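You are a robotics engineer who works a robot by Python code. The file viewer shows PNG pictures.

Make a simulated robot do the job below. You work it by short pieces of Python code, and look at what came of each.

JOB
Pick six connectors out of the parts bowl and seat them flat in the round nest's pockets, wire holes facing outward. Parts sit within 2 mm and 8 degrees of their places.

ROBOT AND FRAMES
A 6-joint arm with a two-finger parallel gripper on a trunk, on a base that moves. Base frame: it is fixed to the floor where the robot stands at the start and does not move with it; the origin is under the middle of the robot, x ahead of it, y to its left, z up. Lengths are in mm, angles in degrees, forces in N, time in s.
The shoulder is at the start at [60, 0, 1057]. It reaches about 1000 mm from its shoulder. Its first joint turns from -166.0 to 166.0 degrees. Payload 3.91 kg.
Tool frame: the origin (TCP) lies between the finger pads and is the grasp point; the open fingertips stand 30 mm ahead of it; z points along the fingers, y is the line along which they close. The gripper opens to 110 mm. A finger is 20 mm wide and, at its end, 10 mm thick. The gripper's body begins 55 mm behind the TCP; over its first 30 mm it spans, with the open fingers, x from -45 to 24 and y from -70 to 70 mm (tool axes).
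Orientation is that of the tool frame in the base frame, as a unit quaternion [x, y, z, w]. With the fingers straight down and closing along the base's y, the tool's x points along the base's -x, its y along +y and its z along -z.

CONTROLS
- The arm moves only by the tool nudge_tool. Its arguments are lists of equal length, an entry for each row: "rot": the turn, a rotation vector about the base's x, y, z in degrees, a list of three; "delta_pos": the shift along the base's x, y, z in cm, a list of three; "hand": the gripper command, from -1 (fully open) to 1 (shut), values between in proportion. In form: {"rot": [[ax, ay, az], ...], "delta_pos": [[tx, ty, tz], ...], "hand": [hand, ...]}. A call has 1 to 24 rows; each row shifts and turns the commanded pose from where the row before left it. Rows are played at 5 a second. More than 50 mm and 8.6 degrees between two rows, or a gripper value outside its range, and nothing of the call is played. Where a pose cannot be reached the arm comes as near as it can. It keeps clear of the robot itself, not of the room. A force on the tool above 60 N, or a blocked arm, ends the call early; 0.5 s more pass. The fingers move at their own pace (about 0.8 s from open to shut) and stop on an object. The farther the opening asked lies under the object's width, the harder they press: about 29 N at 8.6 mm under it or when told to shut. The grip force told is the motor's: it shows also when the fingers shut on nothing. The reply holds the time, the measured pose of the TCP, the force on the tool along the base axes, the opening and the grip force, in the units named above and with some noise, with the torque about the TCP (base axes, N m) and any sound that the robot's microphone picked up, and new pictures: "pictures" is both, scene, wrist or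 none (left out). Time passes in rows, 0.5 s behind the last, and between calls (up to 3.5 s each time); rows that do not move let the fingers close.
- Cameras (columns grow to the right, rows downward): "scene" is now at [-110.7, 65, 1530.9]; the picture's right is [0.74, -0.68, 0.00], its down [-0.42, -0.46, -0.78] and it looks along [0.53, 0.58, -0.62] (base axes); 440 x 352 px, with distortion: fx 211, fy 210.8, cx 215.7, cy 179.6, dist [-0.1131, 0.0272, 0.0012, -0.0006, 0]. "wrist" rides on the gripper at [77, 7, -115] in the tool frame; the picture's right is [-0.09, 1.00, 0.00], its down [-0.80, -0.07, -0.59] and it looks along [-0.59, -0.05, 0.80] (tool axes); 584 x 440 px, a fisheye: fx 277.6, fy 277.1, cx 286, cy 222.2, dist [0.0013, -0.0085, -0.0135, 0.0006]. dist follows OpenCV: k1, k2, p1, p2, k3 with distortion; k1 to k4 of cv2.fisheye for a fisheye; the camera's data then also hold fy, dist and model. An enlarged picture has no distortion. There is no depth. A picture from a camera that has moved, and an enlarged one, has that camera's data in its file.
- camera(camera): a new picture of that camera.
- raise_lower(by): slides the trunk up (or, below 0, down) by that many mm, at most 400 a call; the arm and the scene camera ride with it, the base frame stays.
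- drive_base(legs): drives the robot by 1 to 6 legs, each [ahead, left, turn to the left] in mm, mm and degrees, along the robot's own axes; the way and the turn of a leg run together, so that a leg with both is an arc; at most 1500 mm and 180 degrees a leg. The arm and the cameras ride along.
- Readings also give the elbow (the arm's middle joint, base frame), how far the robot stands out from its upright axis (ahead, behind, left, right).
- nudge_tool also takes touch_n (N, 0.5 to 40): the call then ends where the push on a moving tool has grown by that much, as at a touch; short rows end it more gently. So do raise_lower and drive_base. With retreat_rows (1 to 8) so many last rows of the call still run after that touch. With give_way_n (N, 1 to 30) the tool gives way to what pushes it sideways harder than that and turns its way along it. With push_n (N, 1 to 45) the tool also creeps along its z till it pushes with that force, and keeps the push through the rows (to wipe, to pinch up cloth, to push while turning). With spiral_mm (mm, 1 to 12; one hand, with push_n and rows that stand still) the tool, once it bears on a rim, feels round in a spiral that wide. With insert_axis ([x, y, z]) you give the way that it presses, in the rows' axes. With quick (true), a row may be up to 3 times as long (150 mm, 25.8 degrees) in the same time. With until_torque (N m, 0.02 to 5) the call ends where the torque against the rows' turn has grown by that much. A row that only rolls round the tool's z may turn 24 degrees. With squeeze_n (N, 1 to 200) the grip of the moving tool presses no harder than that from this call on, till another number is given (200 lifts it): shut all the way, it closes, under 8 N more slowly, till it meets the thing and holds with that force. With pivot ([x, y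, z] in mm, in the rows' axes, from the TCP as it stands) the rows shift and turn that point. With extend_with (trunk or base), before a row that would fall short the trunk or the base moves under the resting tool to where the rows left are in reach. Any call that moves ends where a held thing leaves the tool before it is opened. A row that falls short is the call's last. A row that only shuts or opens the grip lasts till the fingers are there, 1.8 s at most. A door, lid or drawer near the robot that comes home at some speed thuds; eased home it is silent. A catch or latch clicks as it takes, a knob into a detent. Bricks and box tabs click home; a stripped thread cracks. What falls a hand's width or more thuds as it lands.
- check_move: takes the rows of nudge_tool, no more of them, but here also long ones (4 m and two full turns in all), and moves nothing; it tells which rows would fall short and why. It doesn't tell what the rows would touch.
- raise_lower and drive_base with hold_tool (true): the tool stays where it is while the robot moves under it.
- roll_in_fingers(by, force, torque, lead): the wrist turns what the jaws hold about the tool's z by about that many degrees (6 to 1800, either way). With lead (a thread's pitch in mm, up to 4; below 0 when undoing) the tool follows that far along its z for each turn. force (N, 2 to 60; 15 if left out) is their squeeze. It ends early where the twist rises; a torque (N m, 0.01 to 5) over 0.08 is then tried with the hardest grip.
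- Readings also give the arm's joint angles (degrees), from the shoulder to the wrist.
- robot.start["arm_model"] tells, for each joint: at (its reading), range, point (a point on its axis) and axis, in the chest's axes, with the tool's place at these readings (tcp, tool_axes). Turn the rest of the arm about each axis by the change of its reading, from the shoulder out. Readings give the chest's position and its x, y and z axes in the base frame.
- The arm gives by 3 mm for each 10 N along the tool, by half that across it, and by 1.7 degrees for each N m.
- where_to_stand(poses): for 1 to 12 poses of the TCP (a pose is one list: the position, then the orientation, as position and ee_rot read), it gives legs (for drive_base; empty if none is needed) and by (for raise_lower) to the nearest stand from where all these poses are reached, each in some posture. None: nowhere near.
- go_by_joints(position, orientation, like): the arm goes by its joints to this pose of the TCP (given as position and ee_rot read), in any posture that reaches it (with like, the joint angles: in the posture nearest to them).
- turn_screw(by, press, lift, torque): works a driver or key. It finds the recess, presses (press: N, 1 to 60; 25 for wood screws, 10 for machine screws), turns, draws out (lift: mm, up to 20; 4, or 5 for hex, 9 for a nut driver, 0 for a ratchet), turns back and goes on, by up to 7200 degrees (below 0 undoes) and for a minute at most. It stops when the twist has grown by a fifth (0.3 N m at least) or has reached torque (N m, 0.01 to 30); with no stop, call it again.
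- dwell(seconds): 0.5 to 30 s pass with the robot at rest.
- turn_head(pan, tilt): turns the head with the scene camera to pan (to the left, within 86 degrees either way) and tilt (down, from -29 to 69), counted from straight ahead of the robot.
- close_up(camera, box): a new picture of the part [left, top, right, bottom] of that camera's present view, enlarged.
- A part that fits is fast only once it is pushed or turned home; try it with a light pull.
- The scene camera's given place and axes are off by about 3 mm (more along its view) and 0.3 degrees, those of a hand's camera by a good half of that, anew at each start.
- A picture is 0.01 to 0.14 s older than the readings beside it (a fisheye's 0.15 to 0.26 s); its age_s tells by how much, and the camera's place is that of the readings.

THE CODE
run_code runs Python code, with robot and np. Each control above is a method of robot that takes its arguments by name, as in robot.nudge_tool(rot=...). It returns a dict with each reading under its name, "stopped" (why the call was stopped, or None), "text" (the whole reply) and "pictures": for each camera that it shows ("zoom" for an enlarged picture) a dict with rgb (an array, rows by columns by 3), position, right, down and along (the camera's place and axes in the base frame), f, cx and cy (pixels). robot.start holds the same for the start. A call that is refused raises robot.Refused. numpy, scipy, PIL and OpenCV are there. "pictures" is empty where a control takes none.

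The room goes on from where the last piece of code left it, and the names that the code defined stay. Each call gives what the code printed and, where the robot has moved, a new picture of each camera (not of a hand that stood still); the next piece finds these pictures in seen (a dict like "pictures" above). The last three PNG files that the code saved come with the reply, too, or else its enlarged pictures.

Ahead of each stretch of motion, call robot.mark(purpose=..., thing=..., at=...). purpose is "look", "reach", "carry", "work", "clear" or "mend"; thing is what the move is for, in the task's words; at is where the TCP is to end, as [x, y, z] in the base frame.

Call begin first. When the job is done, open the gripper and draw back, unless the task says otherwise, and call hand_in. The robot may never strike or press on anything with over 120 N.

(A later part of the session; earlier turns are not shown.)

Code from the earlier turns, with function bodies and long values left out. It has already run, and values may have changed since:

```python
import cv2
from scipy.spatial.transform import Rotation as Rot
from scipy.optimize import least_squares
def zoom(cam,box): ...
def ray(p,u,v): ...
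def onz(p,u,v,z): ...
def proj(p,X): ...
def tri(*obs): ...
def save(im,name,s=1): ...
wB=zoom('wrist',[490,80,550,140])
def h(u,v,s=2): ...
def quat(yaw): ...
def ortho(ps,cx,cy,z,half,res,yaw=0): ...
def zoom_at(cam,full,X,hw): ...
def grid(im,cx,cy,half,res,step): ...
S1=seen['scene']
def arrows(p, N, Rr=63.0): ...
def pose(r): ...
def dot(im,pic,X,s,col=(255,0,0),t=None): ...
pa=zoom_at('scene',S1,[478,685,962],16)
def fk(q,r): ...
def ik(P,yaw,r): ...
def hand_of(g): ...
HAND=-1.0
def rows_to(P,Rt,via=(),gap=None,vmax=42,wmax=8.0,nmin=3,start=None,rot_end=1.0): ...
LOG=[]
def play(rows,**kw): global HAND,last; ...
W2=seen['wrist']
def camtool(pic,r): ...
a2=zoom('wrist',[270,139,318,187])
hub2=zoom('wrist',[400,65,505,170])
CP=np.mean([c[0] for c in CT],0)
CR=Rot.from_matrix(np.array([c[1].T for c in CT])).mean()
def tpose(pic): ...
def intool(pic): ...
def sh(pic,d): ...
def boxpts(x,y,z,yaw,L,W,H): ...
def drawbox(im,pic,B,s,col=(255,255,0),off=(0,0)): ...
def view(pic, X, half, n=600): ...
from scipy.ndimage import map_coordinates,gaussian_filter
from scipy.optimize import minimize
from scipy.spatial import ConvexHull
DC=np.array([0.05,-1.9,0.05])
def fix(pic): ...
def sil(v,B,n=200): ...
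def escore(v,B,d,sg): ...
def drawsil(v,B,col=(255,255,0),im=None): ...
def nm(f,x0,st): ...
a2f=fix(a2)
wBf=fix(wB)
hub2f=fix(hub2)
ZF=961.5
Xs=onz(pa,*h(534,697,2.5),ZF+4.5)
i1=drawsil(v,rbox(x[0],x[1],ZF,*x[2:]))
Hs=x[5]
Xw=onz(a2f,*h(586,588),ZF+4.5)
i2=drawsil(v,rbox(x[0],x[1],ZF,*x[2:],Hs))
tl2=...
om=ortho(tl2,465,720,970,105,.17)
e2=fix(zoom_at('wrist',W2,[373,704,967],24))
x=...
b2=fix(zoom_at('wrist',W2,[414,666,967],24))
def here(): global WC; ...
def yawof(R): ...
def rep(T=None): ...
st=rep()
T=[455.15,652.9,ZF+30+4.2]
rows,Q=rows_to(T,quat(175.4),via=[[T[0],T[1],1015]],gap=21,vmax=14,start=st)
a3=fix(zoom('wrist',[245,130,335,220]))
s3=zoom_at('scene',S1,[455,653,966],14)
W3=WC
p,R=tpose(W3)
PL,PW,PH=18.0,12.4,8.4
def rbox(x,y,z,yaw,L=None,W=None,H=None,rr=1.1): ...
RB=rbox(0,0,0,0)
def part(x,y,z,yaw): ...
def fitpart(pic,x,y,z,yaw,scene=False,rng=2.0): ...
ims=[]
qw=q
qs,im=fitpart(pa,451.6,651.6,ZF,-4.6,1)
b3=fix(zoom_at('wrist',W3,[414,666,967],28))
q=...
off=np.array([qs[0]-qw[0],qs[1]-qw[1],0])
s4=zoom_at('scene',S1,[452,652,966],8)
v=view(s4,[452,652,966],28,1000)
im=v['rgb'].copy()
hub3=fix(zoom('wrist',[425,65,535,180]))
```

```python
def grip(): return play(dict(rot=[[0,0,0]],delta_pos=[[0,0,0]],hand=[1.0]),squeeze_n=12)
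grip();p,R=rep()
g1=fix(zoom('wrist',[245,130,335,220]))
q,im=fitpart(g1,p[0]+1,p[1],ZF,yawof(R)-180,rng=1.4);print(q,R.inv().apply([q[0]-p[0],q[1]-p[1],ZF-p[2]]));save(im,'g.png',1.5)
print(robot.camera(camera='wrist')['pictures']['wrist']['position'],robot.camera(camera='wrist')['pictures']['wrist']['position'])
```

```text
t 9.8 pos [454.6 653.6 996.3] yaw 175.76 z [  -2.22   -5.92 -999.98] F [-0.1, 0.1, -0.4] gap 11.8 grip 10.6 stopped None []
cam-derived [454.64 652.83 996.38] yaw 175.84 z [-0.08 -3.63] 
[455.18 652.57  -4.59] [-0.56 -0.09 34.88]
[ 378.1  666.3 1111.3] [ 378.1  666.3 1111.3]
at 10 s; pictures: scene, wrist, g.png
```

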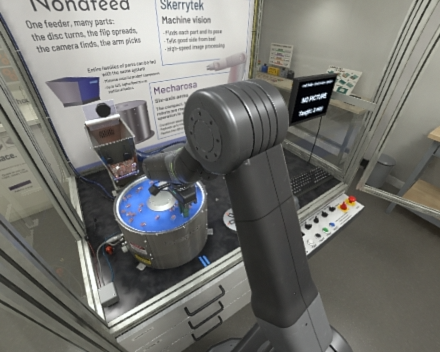

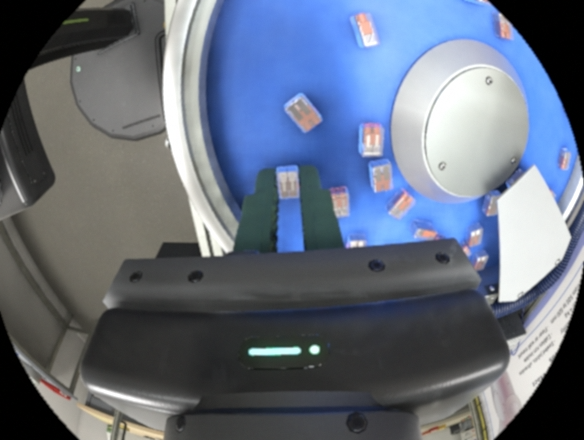

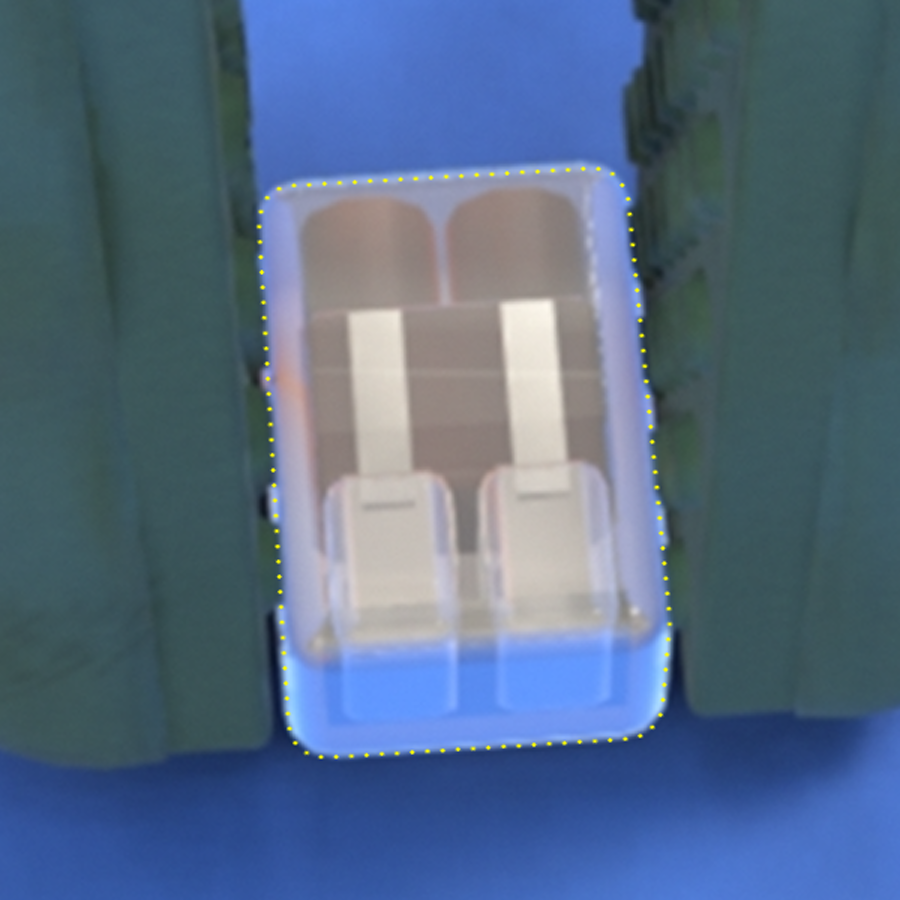

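```python
def boxs(x,y,z,n=4): return np.array([[a,b,c] for a in np.linspace(*x,n) for b in np.linspace(*y,n) for c in np.linspace(*z,n)])
TP=dict(fingers=boxs((-10,10),(-22,22),(-55,30)),part=boxs((-9,9),(-6,6),(30,35),2),body=boxs((-45,26),(-80,80),(-120,-55)),cam=boxs((62,110),(-12,26),(-150,-103)))
def dist_room(X):
    r_=np.hypot(X[:,0]-431,X[:,1]-772)
    d=np.hypot(np.maximum(np.abs(r_-167)-10,0),np.maximum(X[:,2]-989,0))
    def seg(a,b,top,bot=0,w=3):
        a=np.array(a,float);b=np.array(b,float);t=np.clip((X[:,:2]-a)@(b-a)/((b-a)@(b-a)),0,1)
        return np.hypot(np.maximum(np.linalg.norm(X[:,:2]-a-t[:,None]*(b-a),axis=1)-w,0),np.maximum(np.maximum(X[:,2]-top,bot-X[:,2]),0))
    return np.min([d,seg((559,714),(572,840),998),seg((450,788),(565,880),1002,w=28),seg((300,877),(420,856),1200,1060)],0)
def clear(rows,st):
    p,R=st;out={}
    for d,w in zip(rows['delta_pos'],rows['rot']):
        for _ in range(2):
            p=p+np.array(d)*5;R=Rot.from_rotvec(np.radians(w)/2)*R
            S={k:p+R.apply(v) for k,v in TP.items()}
            a=np.arctan2(p[1]-136,p[0]-359);a+=np.arcsin(65/np.hypot(p[0]-359,p[1]-136));f=np.array([np.cos(a),np.sin(a),0]);l=np.array([-f[1],f[0],0])
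            S['forearm']=np.array([p+[0,0,205]+l*k+32*(np.cos(t)*f+np.sin(t)*np.array([0,0,1])) for k in(30,65,98) for t in np.arange(0,6.28,.52)])
            for k,X in S.items(): out[k]=min(out.get(k,999),round(float(dist_room(X).min())))
    return out
NEST=np.array([712.7,608.6,778.5,-9.5]);RP=40.0
def pocket(k,N=None):
    N=NEST if N is None else N;a=np.radians(N[3]+60*k);return np.array([N[0]+RP*np.cos(a),N[1]+RP*np.sin(a),N[2]])
def carry_rows(k,yaw,up=16):
    st=here();p=st[0];T=pocket(k)+[0,0,35+up]
    rows,Q=rows_to(T,quat(yaw),via=[[p[0],p[1],1040],[p[0]+10,p[1],1075],[T[0],T[1],1085],[T[0],T[1],930]],start=st,vmax=48)
    print(len(Q)-1,'rows',clear(rows,st),robot.check_move(**rows)['text']);return rows,T
rows,T=carry_rows(0,170.5)
c_=clear(rows,here())
if min(c_.values())>=10:
    robot.mark(purpose='carry',thing='first connector to a nest pocket',at=(T-[0,0,16]).tolist())
    play(rows);rep(T)
    n1=fix(zoom('wrist',[245,120,335,210]));save(n1,'n1.png',2)
```

```text
16 rows {'fingers': 11, 'part': 26, 'body': 58, 'cam': 74, 'forearm': 89} every row is in reach
t 14.2 pos [751.4 602.9 829.4] yaw 170.60 z [  -1.66    4.15 -999.99] F [0.3, -0.9, 0.8] gap 11.7 grip 11.2 stopped None []
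cam-derived [751.76 602.8  829.51] yaw 170.54 z [-3.07  4.81] ('err', array([-0.39,  0.8 ,  0.01]))
at 14 s; pictures: scene, wrist, n1.png
```

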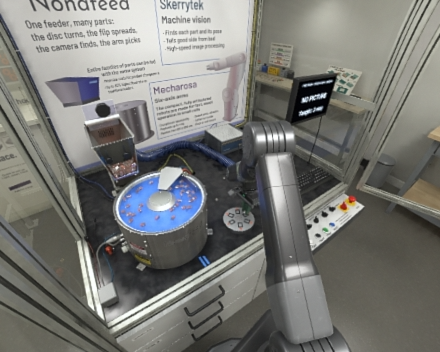

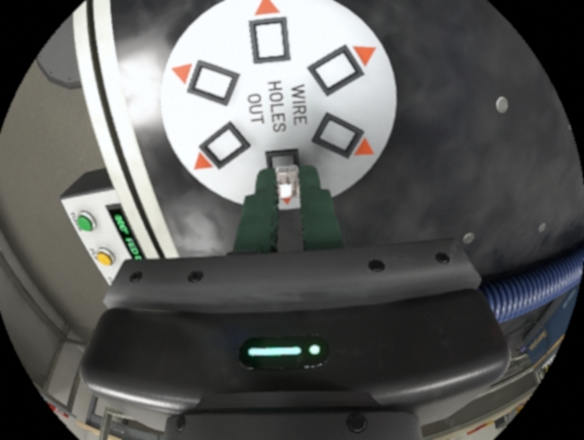

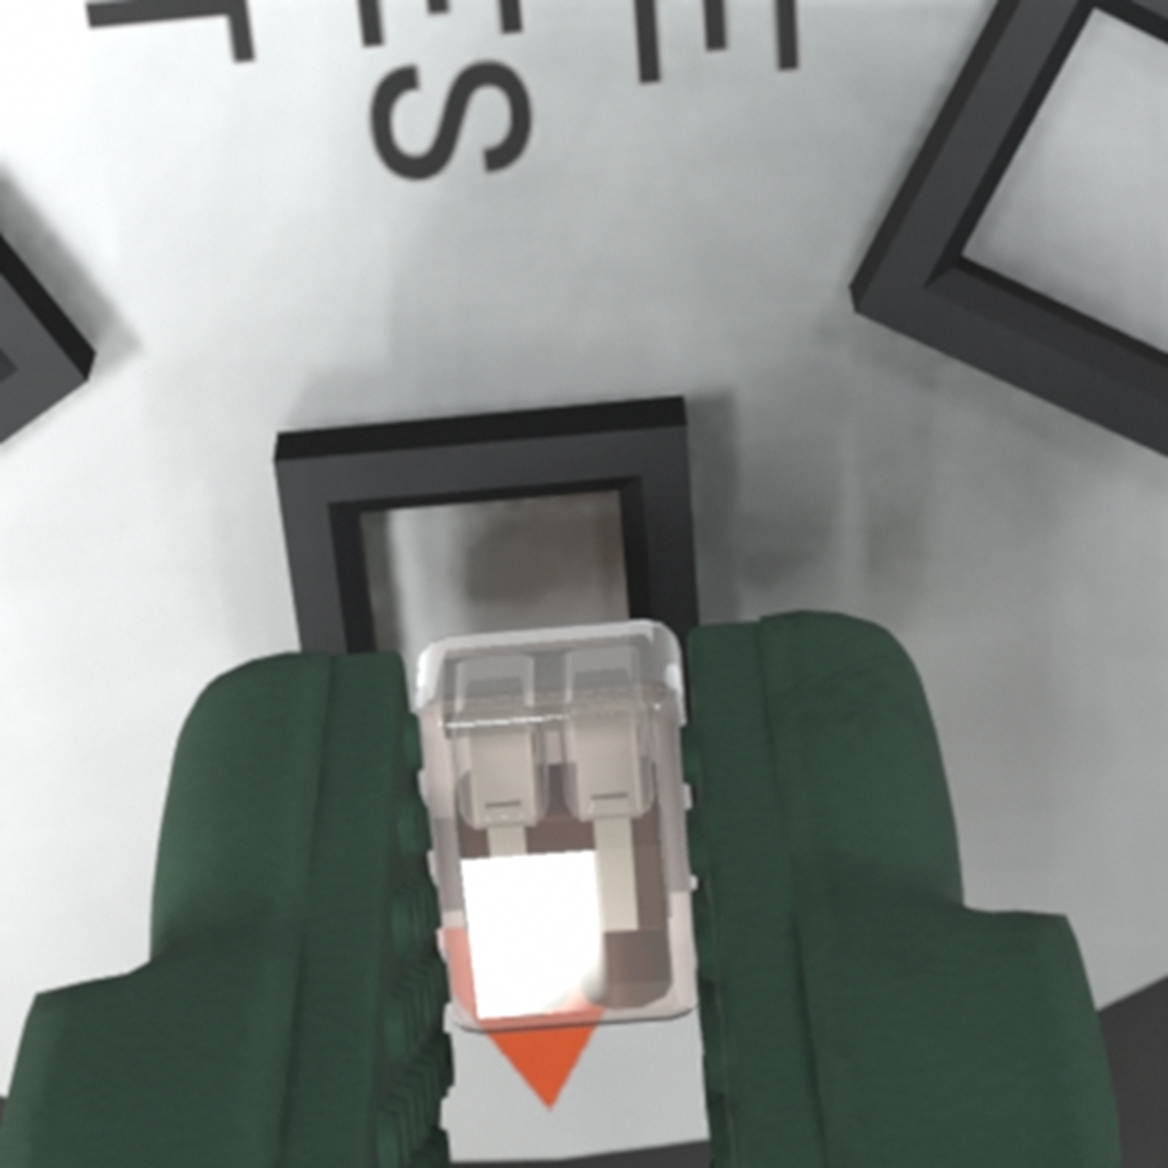

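```python
def arrow_pts(ks,N,full):
    out={}
    for k in ks:
        a=np.radians(N[3]+60*k);c=np.array([N[0]+61*np.cos(a),N[1]+61*np.sin(a),N[2]])
        pc=fix(zoom_at('wrist',full,c,30))
        im=ortho(pc,c[0],c[1],N[2],12,.05).astype(float);d=im[...,0]-im[...,2]
        if d.max()<50: continue
        m=(d>np.percentile(d[d>0.6*d.max()],50)/2).astype(np.uint8)
        n,l,st,ce=cv2.connectedComponentsWithStats(m);i=1+np.argmax(st[1:,4])
        X=np.array([c[0]+(ce[i,0]-239.5)*.05,c[1]-(ce[i,1]-239.5)*.05,N[2]]);out[k]=(X,st[i,4]*.0025,pc)
    return out
def fit_ring(A):
    f=lambda x:np.concatenate([v[0][:2]-x[:2]-x[2]*np.array([np.cos(np.radians(x[3]+60*k)),np.sin(np.radians(x[3]+60*k))]) for k,v in A.items()])
    s=least_squares(f,[NEST[0],NEST[1],60.5,NEST[3]]);return s.x,s.fun
W4=WC
A=arrow_pts([1,2,4,5],NEST,W4);print({k:(v[0],round(v[1],1)) for k,v in A.items()});x,e=fit_ring(A);print(x,e)
zc=fix(W4)['position'][2]
from scipy.optimize import brentq
zN=brentq(lambda z:x[2]*(zc-z)/(zc-NEST[2])-60.863*(1330.4-z)/555.4,760,800);RA=60.863*(1330.4-zN)/555.4;print('z',zN,'RA',RA)
def nest_now(ks):
    here();A=arrow_pts(ks,NEST,WC);print({k:round(v[1],1) for k,v in A.items()});mx=max(v[1] for v in A.values());A={k:v for k,v in A.items() if v[1]>.95*mx};x,e=fit_ring(A);o=fix(WC)['position']
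    c=o+(np.array([x[0],x[1],NEST[2]])-o)*RA/x[2];print('nest',c,'yaw %.2f'%x[3],'res',np.abs(e).max().round(2),list(A));return np.r_[c,x[3]]
N1=nest_now([1,2,4,5]);ims=[]
for k in (3,2,1,5):
    c=pocket(k,N1);pc=fix(zoom_at('wrist',W4,c,38));ims.append(grid(ortho(pc,c[0],c[1],c[2],17.5,.05,N1[3]+60*k),0,0,17.5,.05,5));print(k,Rot.from_euler('z',-(N1[3]+60*k),degrees=True).apply(pc['position']-c))
save(np.vstack([np.hstack(ims[:2]),np.hstack(ims[2:])]),'pk.png')
def held(pic,zb,x0=0):
    # part's place in the tool frame, its underside zb ahead of the TCP
    M=quat(0);q=dict(pic);Mc=M.as_matrix()@CR.as_matrix();q.update(position=M.apply(CP+DC),right=Mc[:,0],down=Mc[:,1],along=Mc[:,2])
    v=view(q,[0,0,-zb+4.2],15);xs=np.arange(x0-2,x0+2,.05);sc=[escore(v,part(a,0,-zb,0),3,1.5) for a in xs];a=xs[np.argmax(sc)]
    return a,drawsil(v,part(a,0,-zb,0))
a_,i1=held(g1,34.5);b_,i2=held(n1,34.5);print(a_,b_);save(np.hstack([i1,i2]),'held.png')
```

```text
{1: (array([750.46, 654.52, 778.5 ]), np.float64(90.3)), 2: (array([689.24, 664.64, 778.5 ]), np.float64(89.7)), 4: (array([671.66, 558.68, 778.5 ]), np.float64(90.7)), 5: (array([733.01, 548.59, 778.5 ]), np.float64(90.7))}
[711.09 606.61  62.03  -9.38] [ 0.02 -0.03 -0.01 -0.02 -0.08  0.01  0.07  0.04]
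z 784.3731509094475 RA 59.835851847674284
{1: np.float64(90.3), 2: np.float64(89.7), 4: np.float64(90.9), 5: np.float64(90.7)}
nest [709.88 607.1  784.37] yaw -9.38 res 0.08 [1, 2, 4, 5]
3 [ -5.13  -7.76 160.37]
2 [-15.84  26.32 160.37]
1 [-50.72  34.08 160.37]
5 [-64.16 -26.32 160.37]
-0.3999999999999986 -0.49999999999999867
at 14 s; pictures: pk.png, held.png
```

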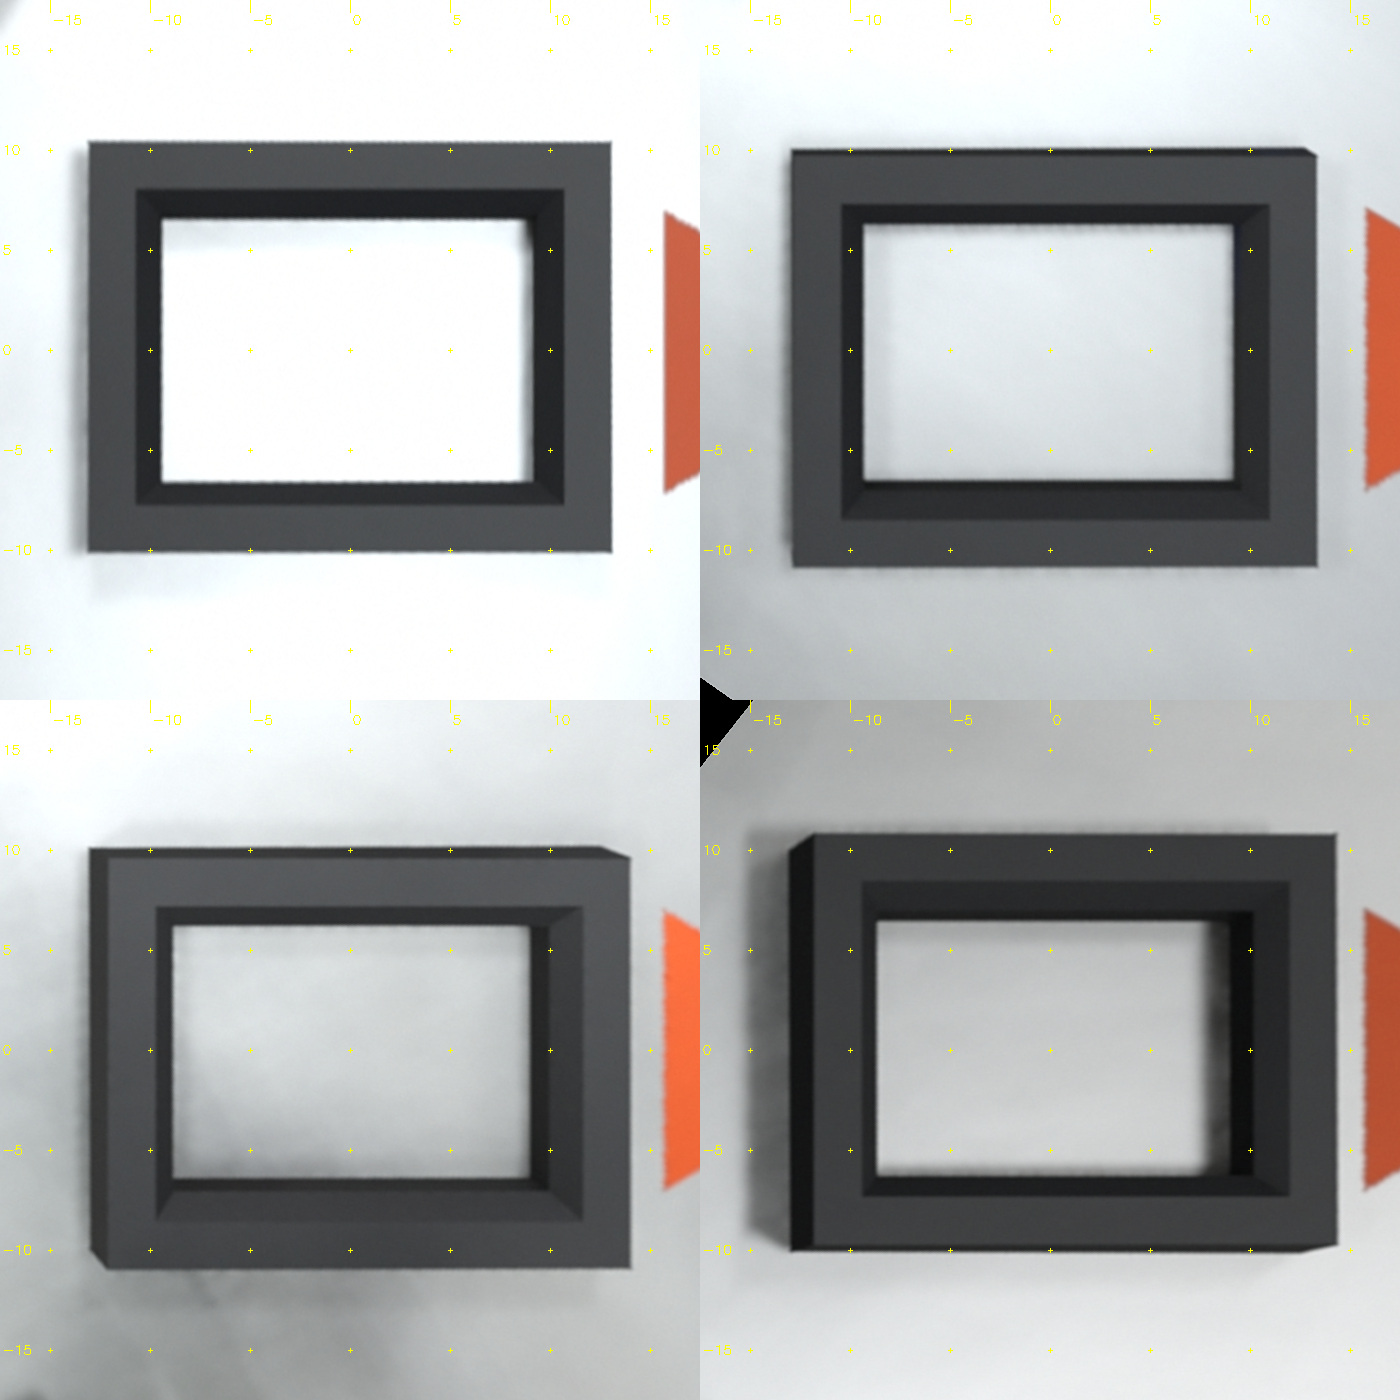

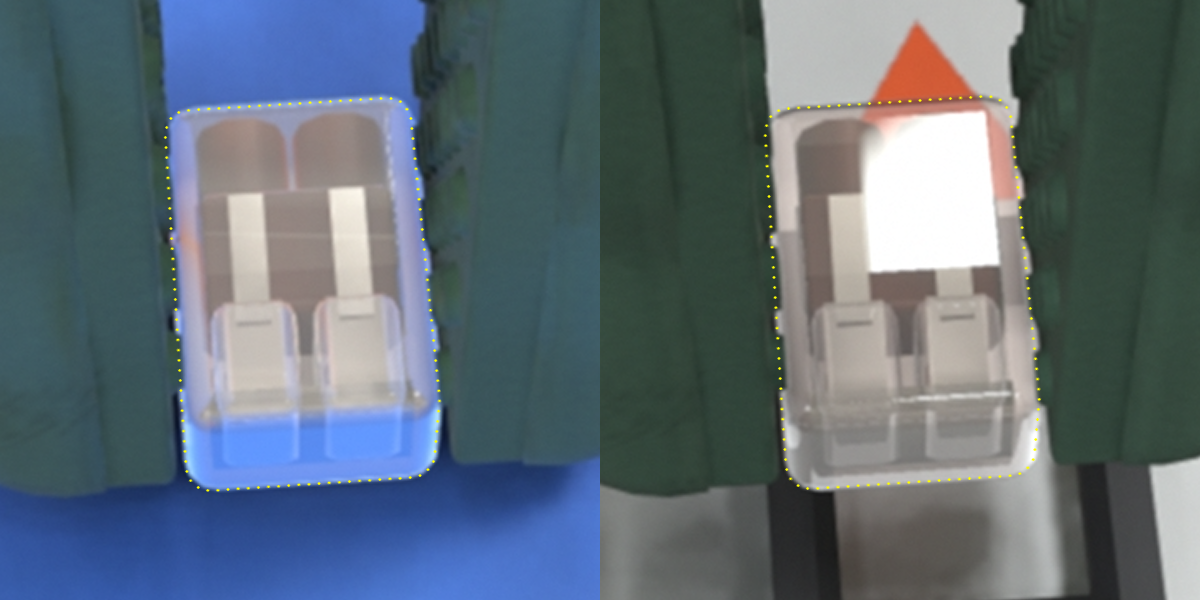

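```python
RA=59.95;PW=12.5;RB=rbox(0,0,0,0);ZF=962.2
NEST=np.array([710,607,784.05,-9.4])
def place_state(k,ks,zb,show=True):
    N=nest_now(ks);p,R=tpose(WC);pic=fix(zoom('wrist',[245,130,335,220]));xp,im=held(pic,zb)
    B=p+R.apply([xp,0,zb]);c=pocket(k,N);e=B-c
    dy=(yawof(R)-(N[3]+60*k)+90)%180-90
    print('tcp',p,'xp %.2f'%xp,'part-pocket',e,'in tool',R.inv().apply([e[0],e[1],0])[:2],'dyaw %.2f'%dy,'tilt',R.apply([0,0,1000])[:2])
    if show: save(np.hstack([im,view(pic,c+[0,0,4],20)['rgb']]),'held.png')
    return N,p,R,e,dy
def small(d,n=3,dyaw=0,lat=None,hand=None):
    w=np.array({1:[1],2:[.6,.4],3:[.35,.4,.25],4:[.25,.35,.25,.15]}[n]);l=np.array(lat if lat is not None else w)
    return dict(rot=[[0,0,float(dyaw*b)] for b in l],delta_pos=[[d[0]*b/10,d[1]*b/10,d[2]*a/10] for a,b in zip(w,l)],hand=[HAND if hand is None else hand]*n)
ZB=34.2
N,p,R,e,dy=place_state(0,[1,2,4,5],ZB,False)
robot.mark(purpose='carry',thing='first connector into its pocket',at=(p-e).tolist())
play(small(-e+[0,0,4.6],2,-dy,lat=[.8,.2]))
N,p,R,e,dy=place_state(0,[1,2,4,5],ZB)
for l in LOG: print(l['t'],l['chest position'],l['chest axes'][2],l['robot x, y, heading'],l['joint angles'])
```

```text
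{1: np.float64(84.4), 2: np.float64(83.7), 4: np.float64(85.0), 5: np.float64(84.7)}
nest [709.96 607.07 784.03] yaw -9.37 res 0.07 [1, 2, 4, 5]
tcp [751.76 602.8  829.51] xp -0.40 part-pocket [ 2.63  2.34 11.28] in tool [-2.21  2.74] dyaw -0.09 tilt [-3.07  4.81]
t 14.9 pos [750.1 599.8 822.4] yaw 170.02 z [  -3.64    4.33 -999.98] F [-0.1, 0.5, -0.2] gap 11.7 grip 9.9 stopped None []
{1: np.float64(83.8), 2: np.float64(83.2), 4: np.float64(84.4), 5: np.float64(84.3)}
nest [710.01 605.51 783.57] yaw -9.40 res 0.09 [1, 2, 4, 5]
tcp [748.29 599.09 824.08] xp -0.20 part-pocket [-1.11  0.19  6.31] in tool [ 1.13 -0.  ] dyaw -0.56 tilt [-3.83  3.51]
6.5 [298.3, 137.2, 1057.1] [-0.0003, 0.0017, 1.0] [297.2, 134.5, -0.1] [-87.2, 35.5, 0.0, 79.1, -0.2, 65.4, 90.2]
8.6 [298.3, 137.4, 1057.1] [-0.0003, 0.0019, 1.0] [297.2, 134.5, -0.1] [-86.5, 39.0, 0.0, 80.5, 0.1, 60.4, 90.7]
9.8 [298.3, 137.4, 1057.1] [-0.0003, 0.0019, 1.0] [297.2, 134.5, -0.1] [-86.6, 39.1, 0.0, 80.2, 0.0, 60.8, 90.8]
14.2 [299.0, 138.0, 1057.4] [0.0008, 0.002, 1.0] [297.2, 134.5, -0.1] [-55.9, 62.2, 0.0, 66.8, 0.4, 50.7, 65.2]
14.9 [299.0, 138.0, 1057.4] [0.0009, 0.002, 1.0] [297.2, 134.5, -0.1] [-56.0, 62.6, 0.0, 67.6, 0.4, 49.8, 65.7]
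at 15 s; pictures: scene, wrist, held.png
```

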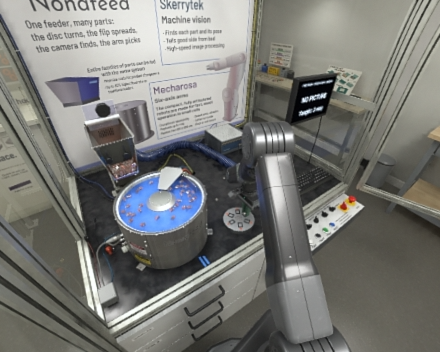

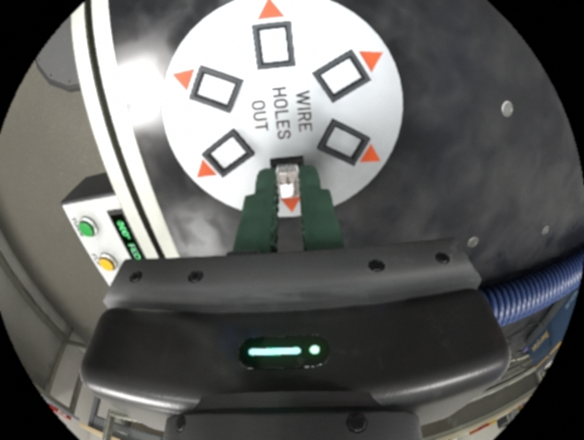

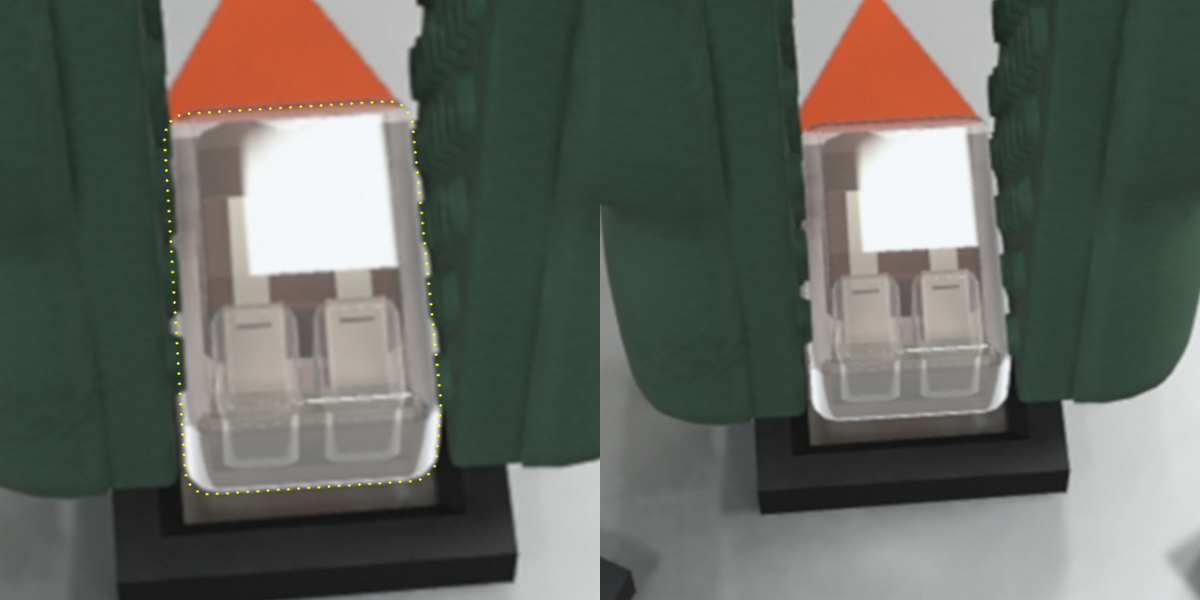

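```python
print(tpose(seen['wrist'])[0],seen['wrist']['age_s'])
N,p,R,e,dy=place_state(0,[1,2,4,5],ZB)
print(WC['age_s'],robot.camera(camera='wrist')['text'])
```

```text
[748.29 599.09 824.08] 0.187
{1: np.float64(83.8), 2: np.float64(83.3), 4: np.float64(84.3), 5: np.float64(84.3)}
nest [710.01 605.51 783.57] yaw -9.40 res 0.09 [1, 2, 4, 5]
tcp [748.29 599.09 824.08] xp -0.15 part-pocket [-1.16  0.2   6.31] in tool [ 1.18 -0.  ] dyaw -0.56 tilt [-3.83  3.51]
0.187 taken
at 15 s; pictures: held.png
```

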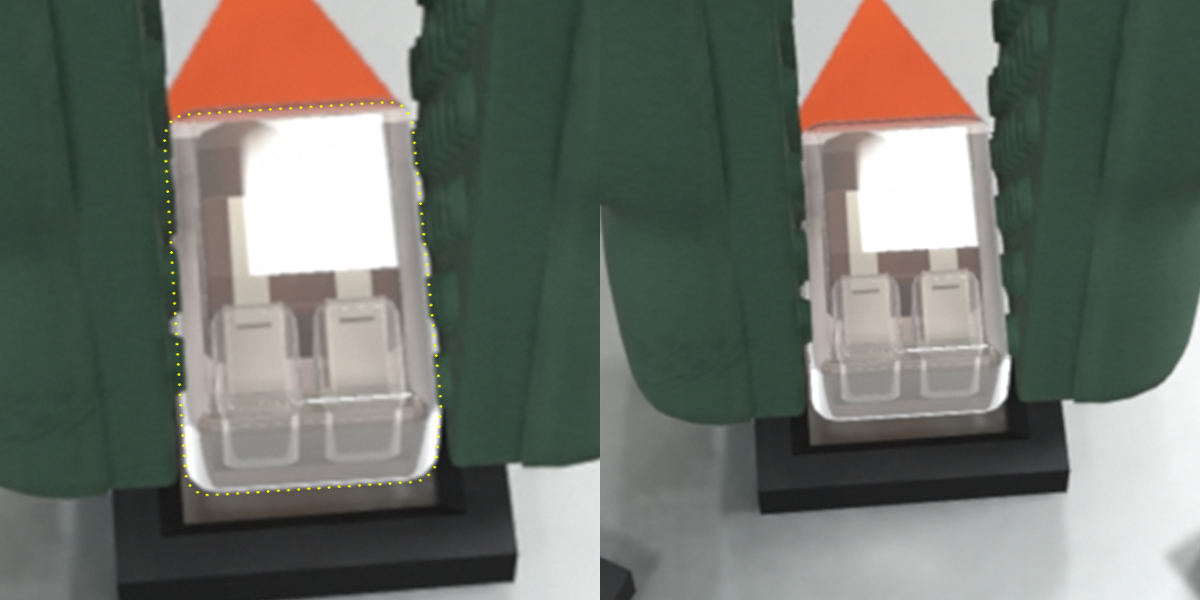

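```python
d=robot.dwell(seconds=.5);print(d['t'],d['position'],d['ee_rot'],d['joint angles'],d['wrist_force'])
N,p,R,e,dy=place_state(0,[1,2,4,5],ZB)
```

```text
15.4 [750.2, 599.9, 822.7] [0.087, 0.996, 0.002, -0.002] [-56.0, 62.5, 0.0, 67.5, 0.4, 49.8, 65.7] [0.1, -0.1, -0.4]
{1: np.float64(85.8), 2: np.float64(85.1), 4: np.float64(86.4), 5: np.float64(86.1)}
nest [710.63 606.19 785.26] yaw -9.40 res 0.07 [1, 2, 4, 5]
tcp [748.42 599.22 824.39] xp -0.25 part-pocket [-1.55 -0.35  4.94] in tool [ 1.46 -0.62] dyaw -0.57 tilt [-3.58  3.82]
at 15 s; pictures: scene, wrist, held.png
```

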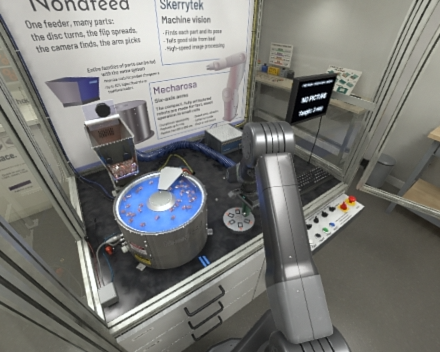

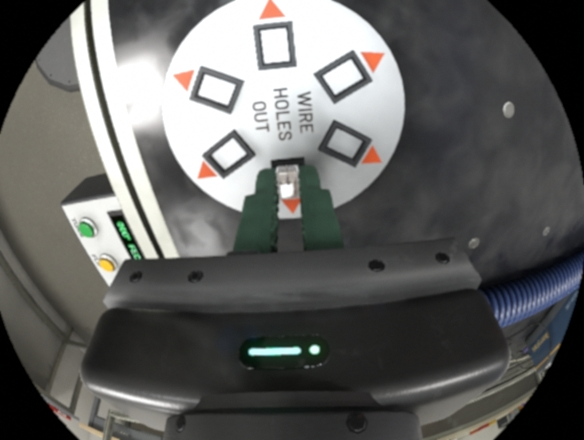

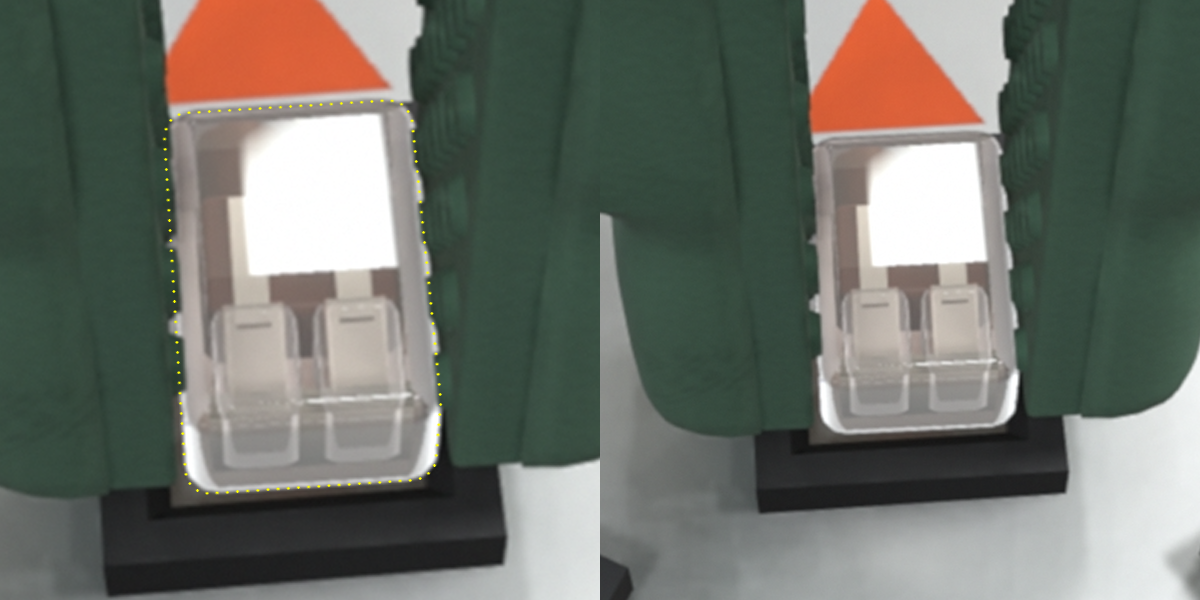

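```python
def pad(rows,n=1):
    return dict(rot=rows['rot']+[[0,0,0]]*n,delta_pos=rows['delta_pos']+[[0,0,0]]*n,hand=rows['hand']+[rows['hand'][-1]]*n)
r=play(pad(small([1.0,.25,-5.2],4,.35,lat=[.8,.2,0,0])),touch_n=4);print(r['text'])
N,p,R,e,dy=place_state(0,[1,2,4,5],ZB)
sz=zoom_at('scene',S1,[752,603,778],9);save(sz,'sz.png',2)
```

```text
t 16.6 pos [750.2 599.5 818.4] yaw 170.48 z [  -3.82    2.32 -999.99] F [-0.5, -0.2, 1.3] gap 11.7 grip 10.2 stopped None []
t: 16.6
position: [750.2, 599.5, 818.4]
ee_rot: [0.083, 0.997, 0.001, -0.002]
wrist_force: [-0.5, -0.2, 1.3]
moment: [-0.04, 0.03, -0.02]
finger_gap: 11.7
grasp_force: 10.2
joint angles: [-55.9, 63.2, 0.0, 67.1, 0.4, 49.7, 65.1]
elbow: [563.4, 431.9, 1293.5]
joints allow a turn about the tool's z of: [100.0, -230.0]
trunk travel left (down, up): [-472.0, 68.0]
robot x, y, heading: [297.2, 134.5, -0.1]
stands out: [503.0, 280.0, 561.0, 280.0]
chest position: [298.9, 137.9, 1057.5]
chest axes: [[1.0, -0.0009, -0.0008], [0.0009, 1.0, -0.0019], [0.0008, 0.0019, 1.0]]
head pan, tilt: [47.4, 38.4]
{1: np.float64(84.6), 2: np.float64(84.0), 4: np.float64(85.1), 5: np.float64(84.9)}
nest [712.   606.43 784.22] yaw -9.46 res 0.06 [1, 2, 4, 5]
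tcp [751.55 599.84 818.12] xp -0.45 part-pocket [ 0.37  0.03 -0.3 ] in tool [-0.36  0.09] dyaw -0.07 tilt [-4.7  3.4]
at 17 s; pictures: scene, wrist, held.png, sz.png
```

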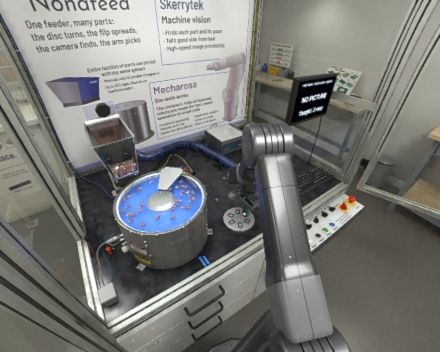

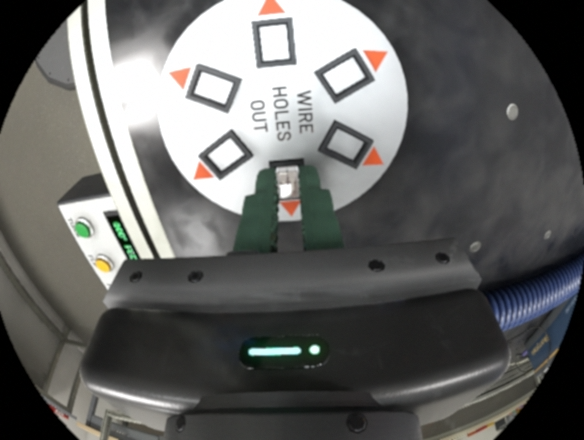

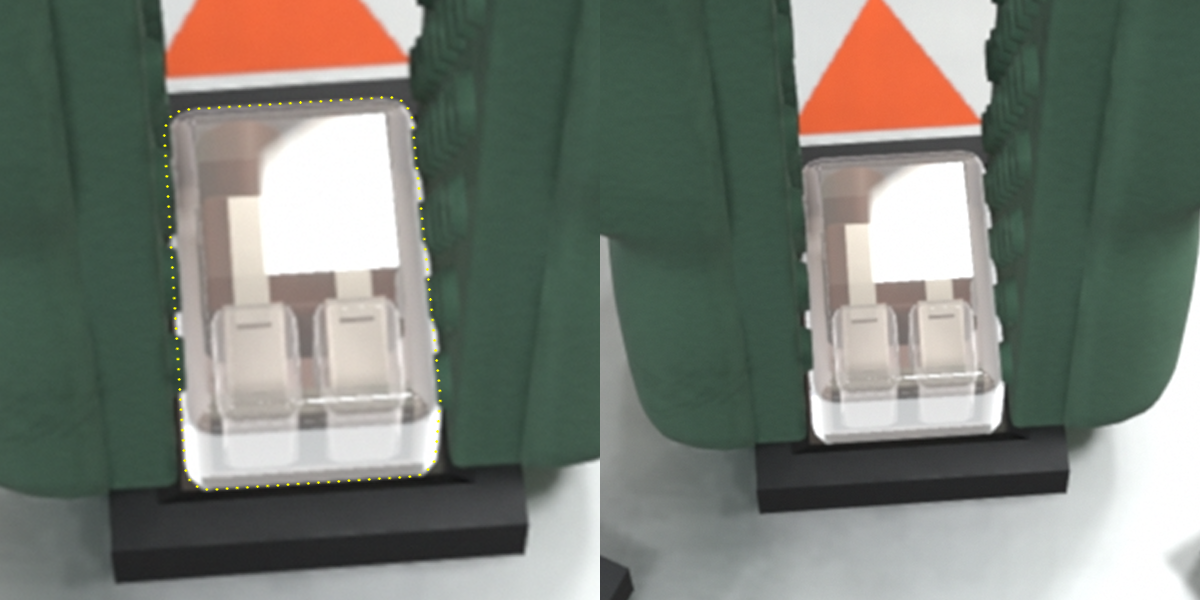

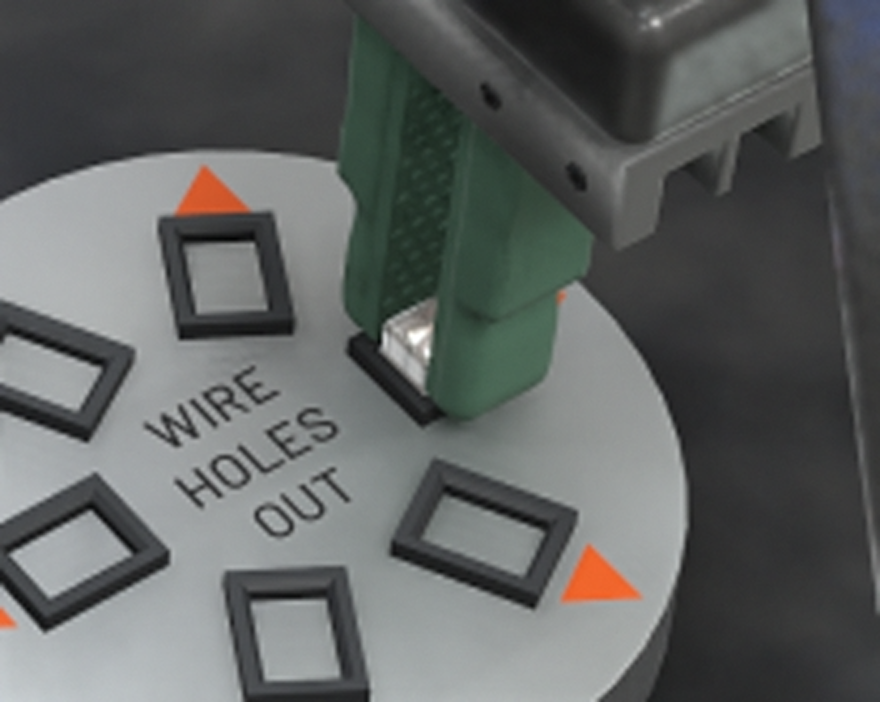

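```python
S5=robot.camera(camera='scene')['pictures']['scene']
OFF=np.array([3.3,.2])
cand=dict(J=(489,668.5,152),K=(472,681.5,184),L=(511.5,692,-7),N=(531.5,694,5),C=(317.5,711,168),H=(292,755,25),I=(313,775,170),I2=(300,790,15),U=(526,716,152),M2=(456,708.5,6),B=(412,666,31))
ims=[];PS={}
for n,(x,y,a) in cand.items():
    pc=zoom_at('scene',S5,[x,y,966],9);q,im=fitpart(pc,x-.5,y-1.5,ZF,a,1,rng=1.0);PS[n]=q;print(n,q);cv2.putText(im,n,(10,50),0,1.6,(255,255,0),2);ims.append(im)
ims.append(ims[0]*0)
save(np.vstack([np.hstack(ims[i:i+4]) for i in(0,4,8)]),'cand.png',.6)
```

```text
J [487.54 666.88 156.79]
K [469.94 677.59 194.44]
L [512.2  690.39 -13.52]
N [529.06 692.13   1.03]
C [316.74 707.2  159.72]
H [291.52 753.5   25.79]
I [312.59 772.6  165.37]
I2 [300.14 788.42  10.2 ]
U [524.41 713.95 150.13]
M2 [455.24 707.16   6.94]
B [411.83 665.01  30.59]
at 17 s; pictures: cand.png
```

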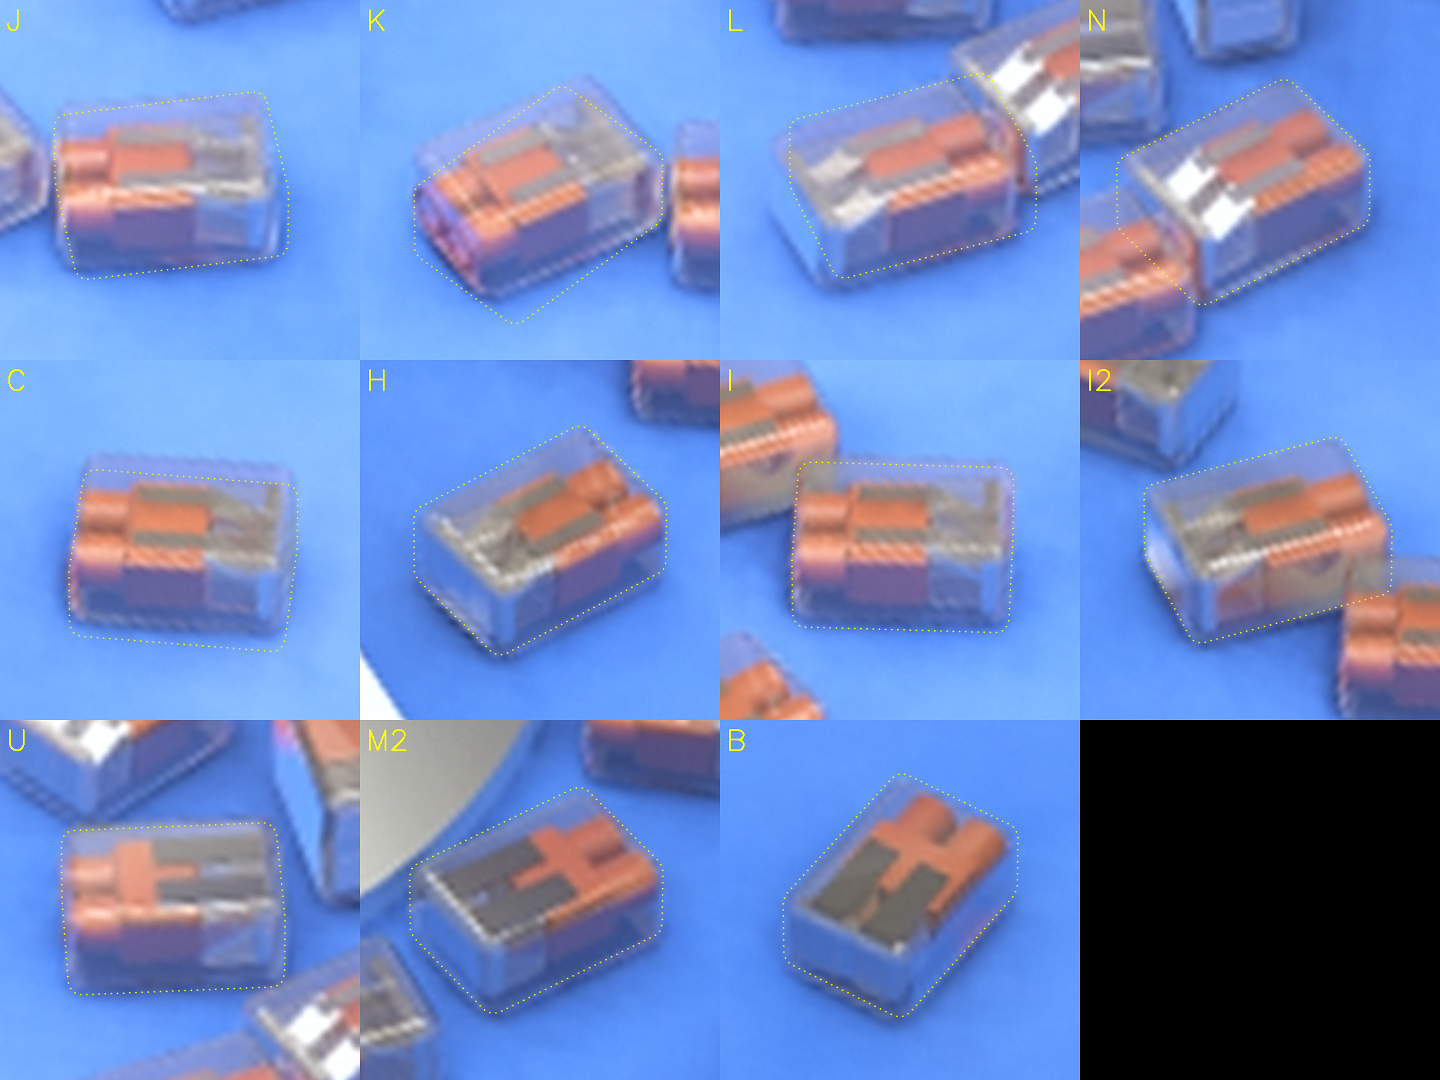

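```python
PS=dict(J=(487.2,667.3,152.5),K=(470.3,679,183),L=(511.0,690.6,-8),N=(529.3,692.2,2),C=(316.9,708.6,165),H=(291.5,753.5,26),I=(312.6,772.7,166),I2=(300.1,788.4,11),U=(524.4,714,150.5),M2=(455.2,707.2,7),B=(411.8,665,30.6),O=(478,720.5,143),E1=(545,718,72))
PS={k:np.array([v[0]+OFF[0],v[1]+OFF[1],v[2]]) for k,v in PS.items()}
def rect(x,y,a,x0,x1,y0,y1,n=25):
    t=np.linspace(0,1,n);P=np.vstack([np.c_[x0+(x1-x0)*t,0*t+y0],np.c_[0*t+x1,y0+(y1-y0)*t],np.c_[x1-(x1-x0)*t,0*t+y1],np.c_[0*t+x0,y1-(y1-y0)*t]])
    c_,s_=np.cos(np.radians(a)),np.sin(np.radians(a));return P@np.array([[c_,s_],[-s_,c_]])+[x,y]
def sdf(P,q):
    c_,s_=np.cos(np.radians(q[2])),np.sin(np.radians(q[2]));d=np.abs((P-q[:2])@np.array([[c_,-s_],[s_,c_]]))-[9,6.25]
    return (np.linalg.norm(np.maximum(d,0),axis=1)+np.minimum(d.max(1),0)).min()
def fingers(q,g): return [rect(*q,-10,10,s*g/2,s*(g/2+10.3)) for s in(1,-1)]
im=np.full((700,1300,3),255,np.uint8);px=lambda P:np.round(np.c_[(P[:,0]-260)*4,(810-P[:,1])*4]).astype(np.int32)
for k,q in PS.items(): cv2.fillPoly(im,[px(rect(*q,-9,9,-6.25,6.25))],(255,160,90));cv2.putText(im,k,tuple(px(q[None,:2])[0].tolist()),0,.6,(0,0,0),1)
gone=[]
for k in 'JKLNHC':
    F=fingers(PS[k],18);P=np.vstack(F);gone.append(k)
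    print(k,{o:round(sdf(P,q),1) for o,q in PS.items() if o not in gone and sdf(P,q)<8},'wall r',np.hypot(P[:,0]-431.3,P[:,1]-771.5).max().round(1))
    for f in F: cv2.polylines(im,[px(f)],True,(0,140,0),1)
cv2.circle(im,tuple(px(np.array([[431.3,771.5]]))[0].tolist()),160*4,(0,0,0),1)
save(im,'plan.png')
# inner wall of the bowl, from the hand camera's first hover
w=fix(W2);om=ortho(w,420,650,985,90,.2);c=lambda r:cv2.circle(om,(int((431.3-420)/.2+450),int(-(772-650)/.2+450)),int(r/.2),(255,0,0),1)
c(160);c(165);c(175);save(om,'wall.png')
```

```text
J {'K': np.float64(3.2), 'L': np.float64(3.5)} wall r 139.0
K {'M2': np.float64(3.6)} wall r 123.2
L {'N': np.float64(-0.1), 'U': np.float64(-0.9)} wall r 135.6
N {'U': np.float64(-5.3), 'E1': np.float64(-1.2)} wall r 148.8
H {'I': np.float64(6.5), 'I2': np.float64(5.3)} wall r 154.0
C {} wall r 148.4
at 17 s; pictures: plan.png, wall.png
```

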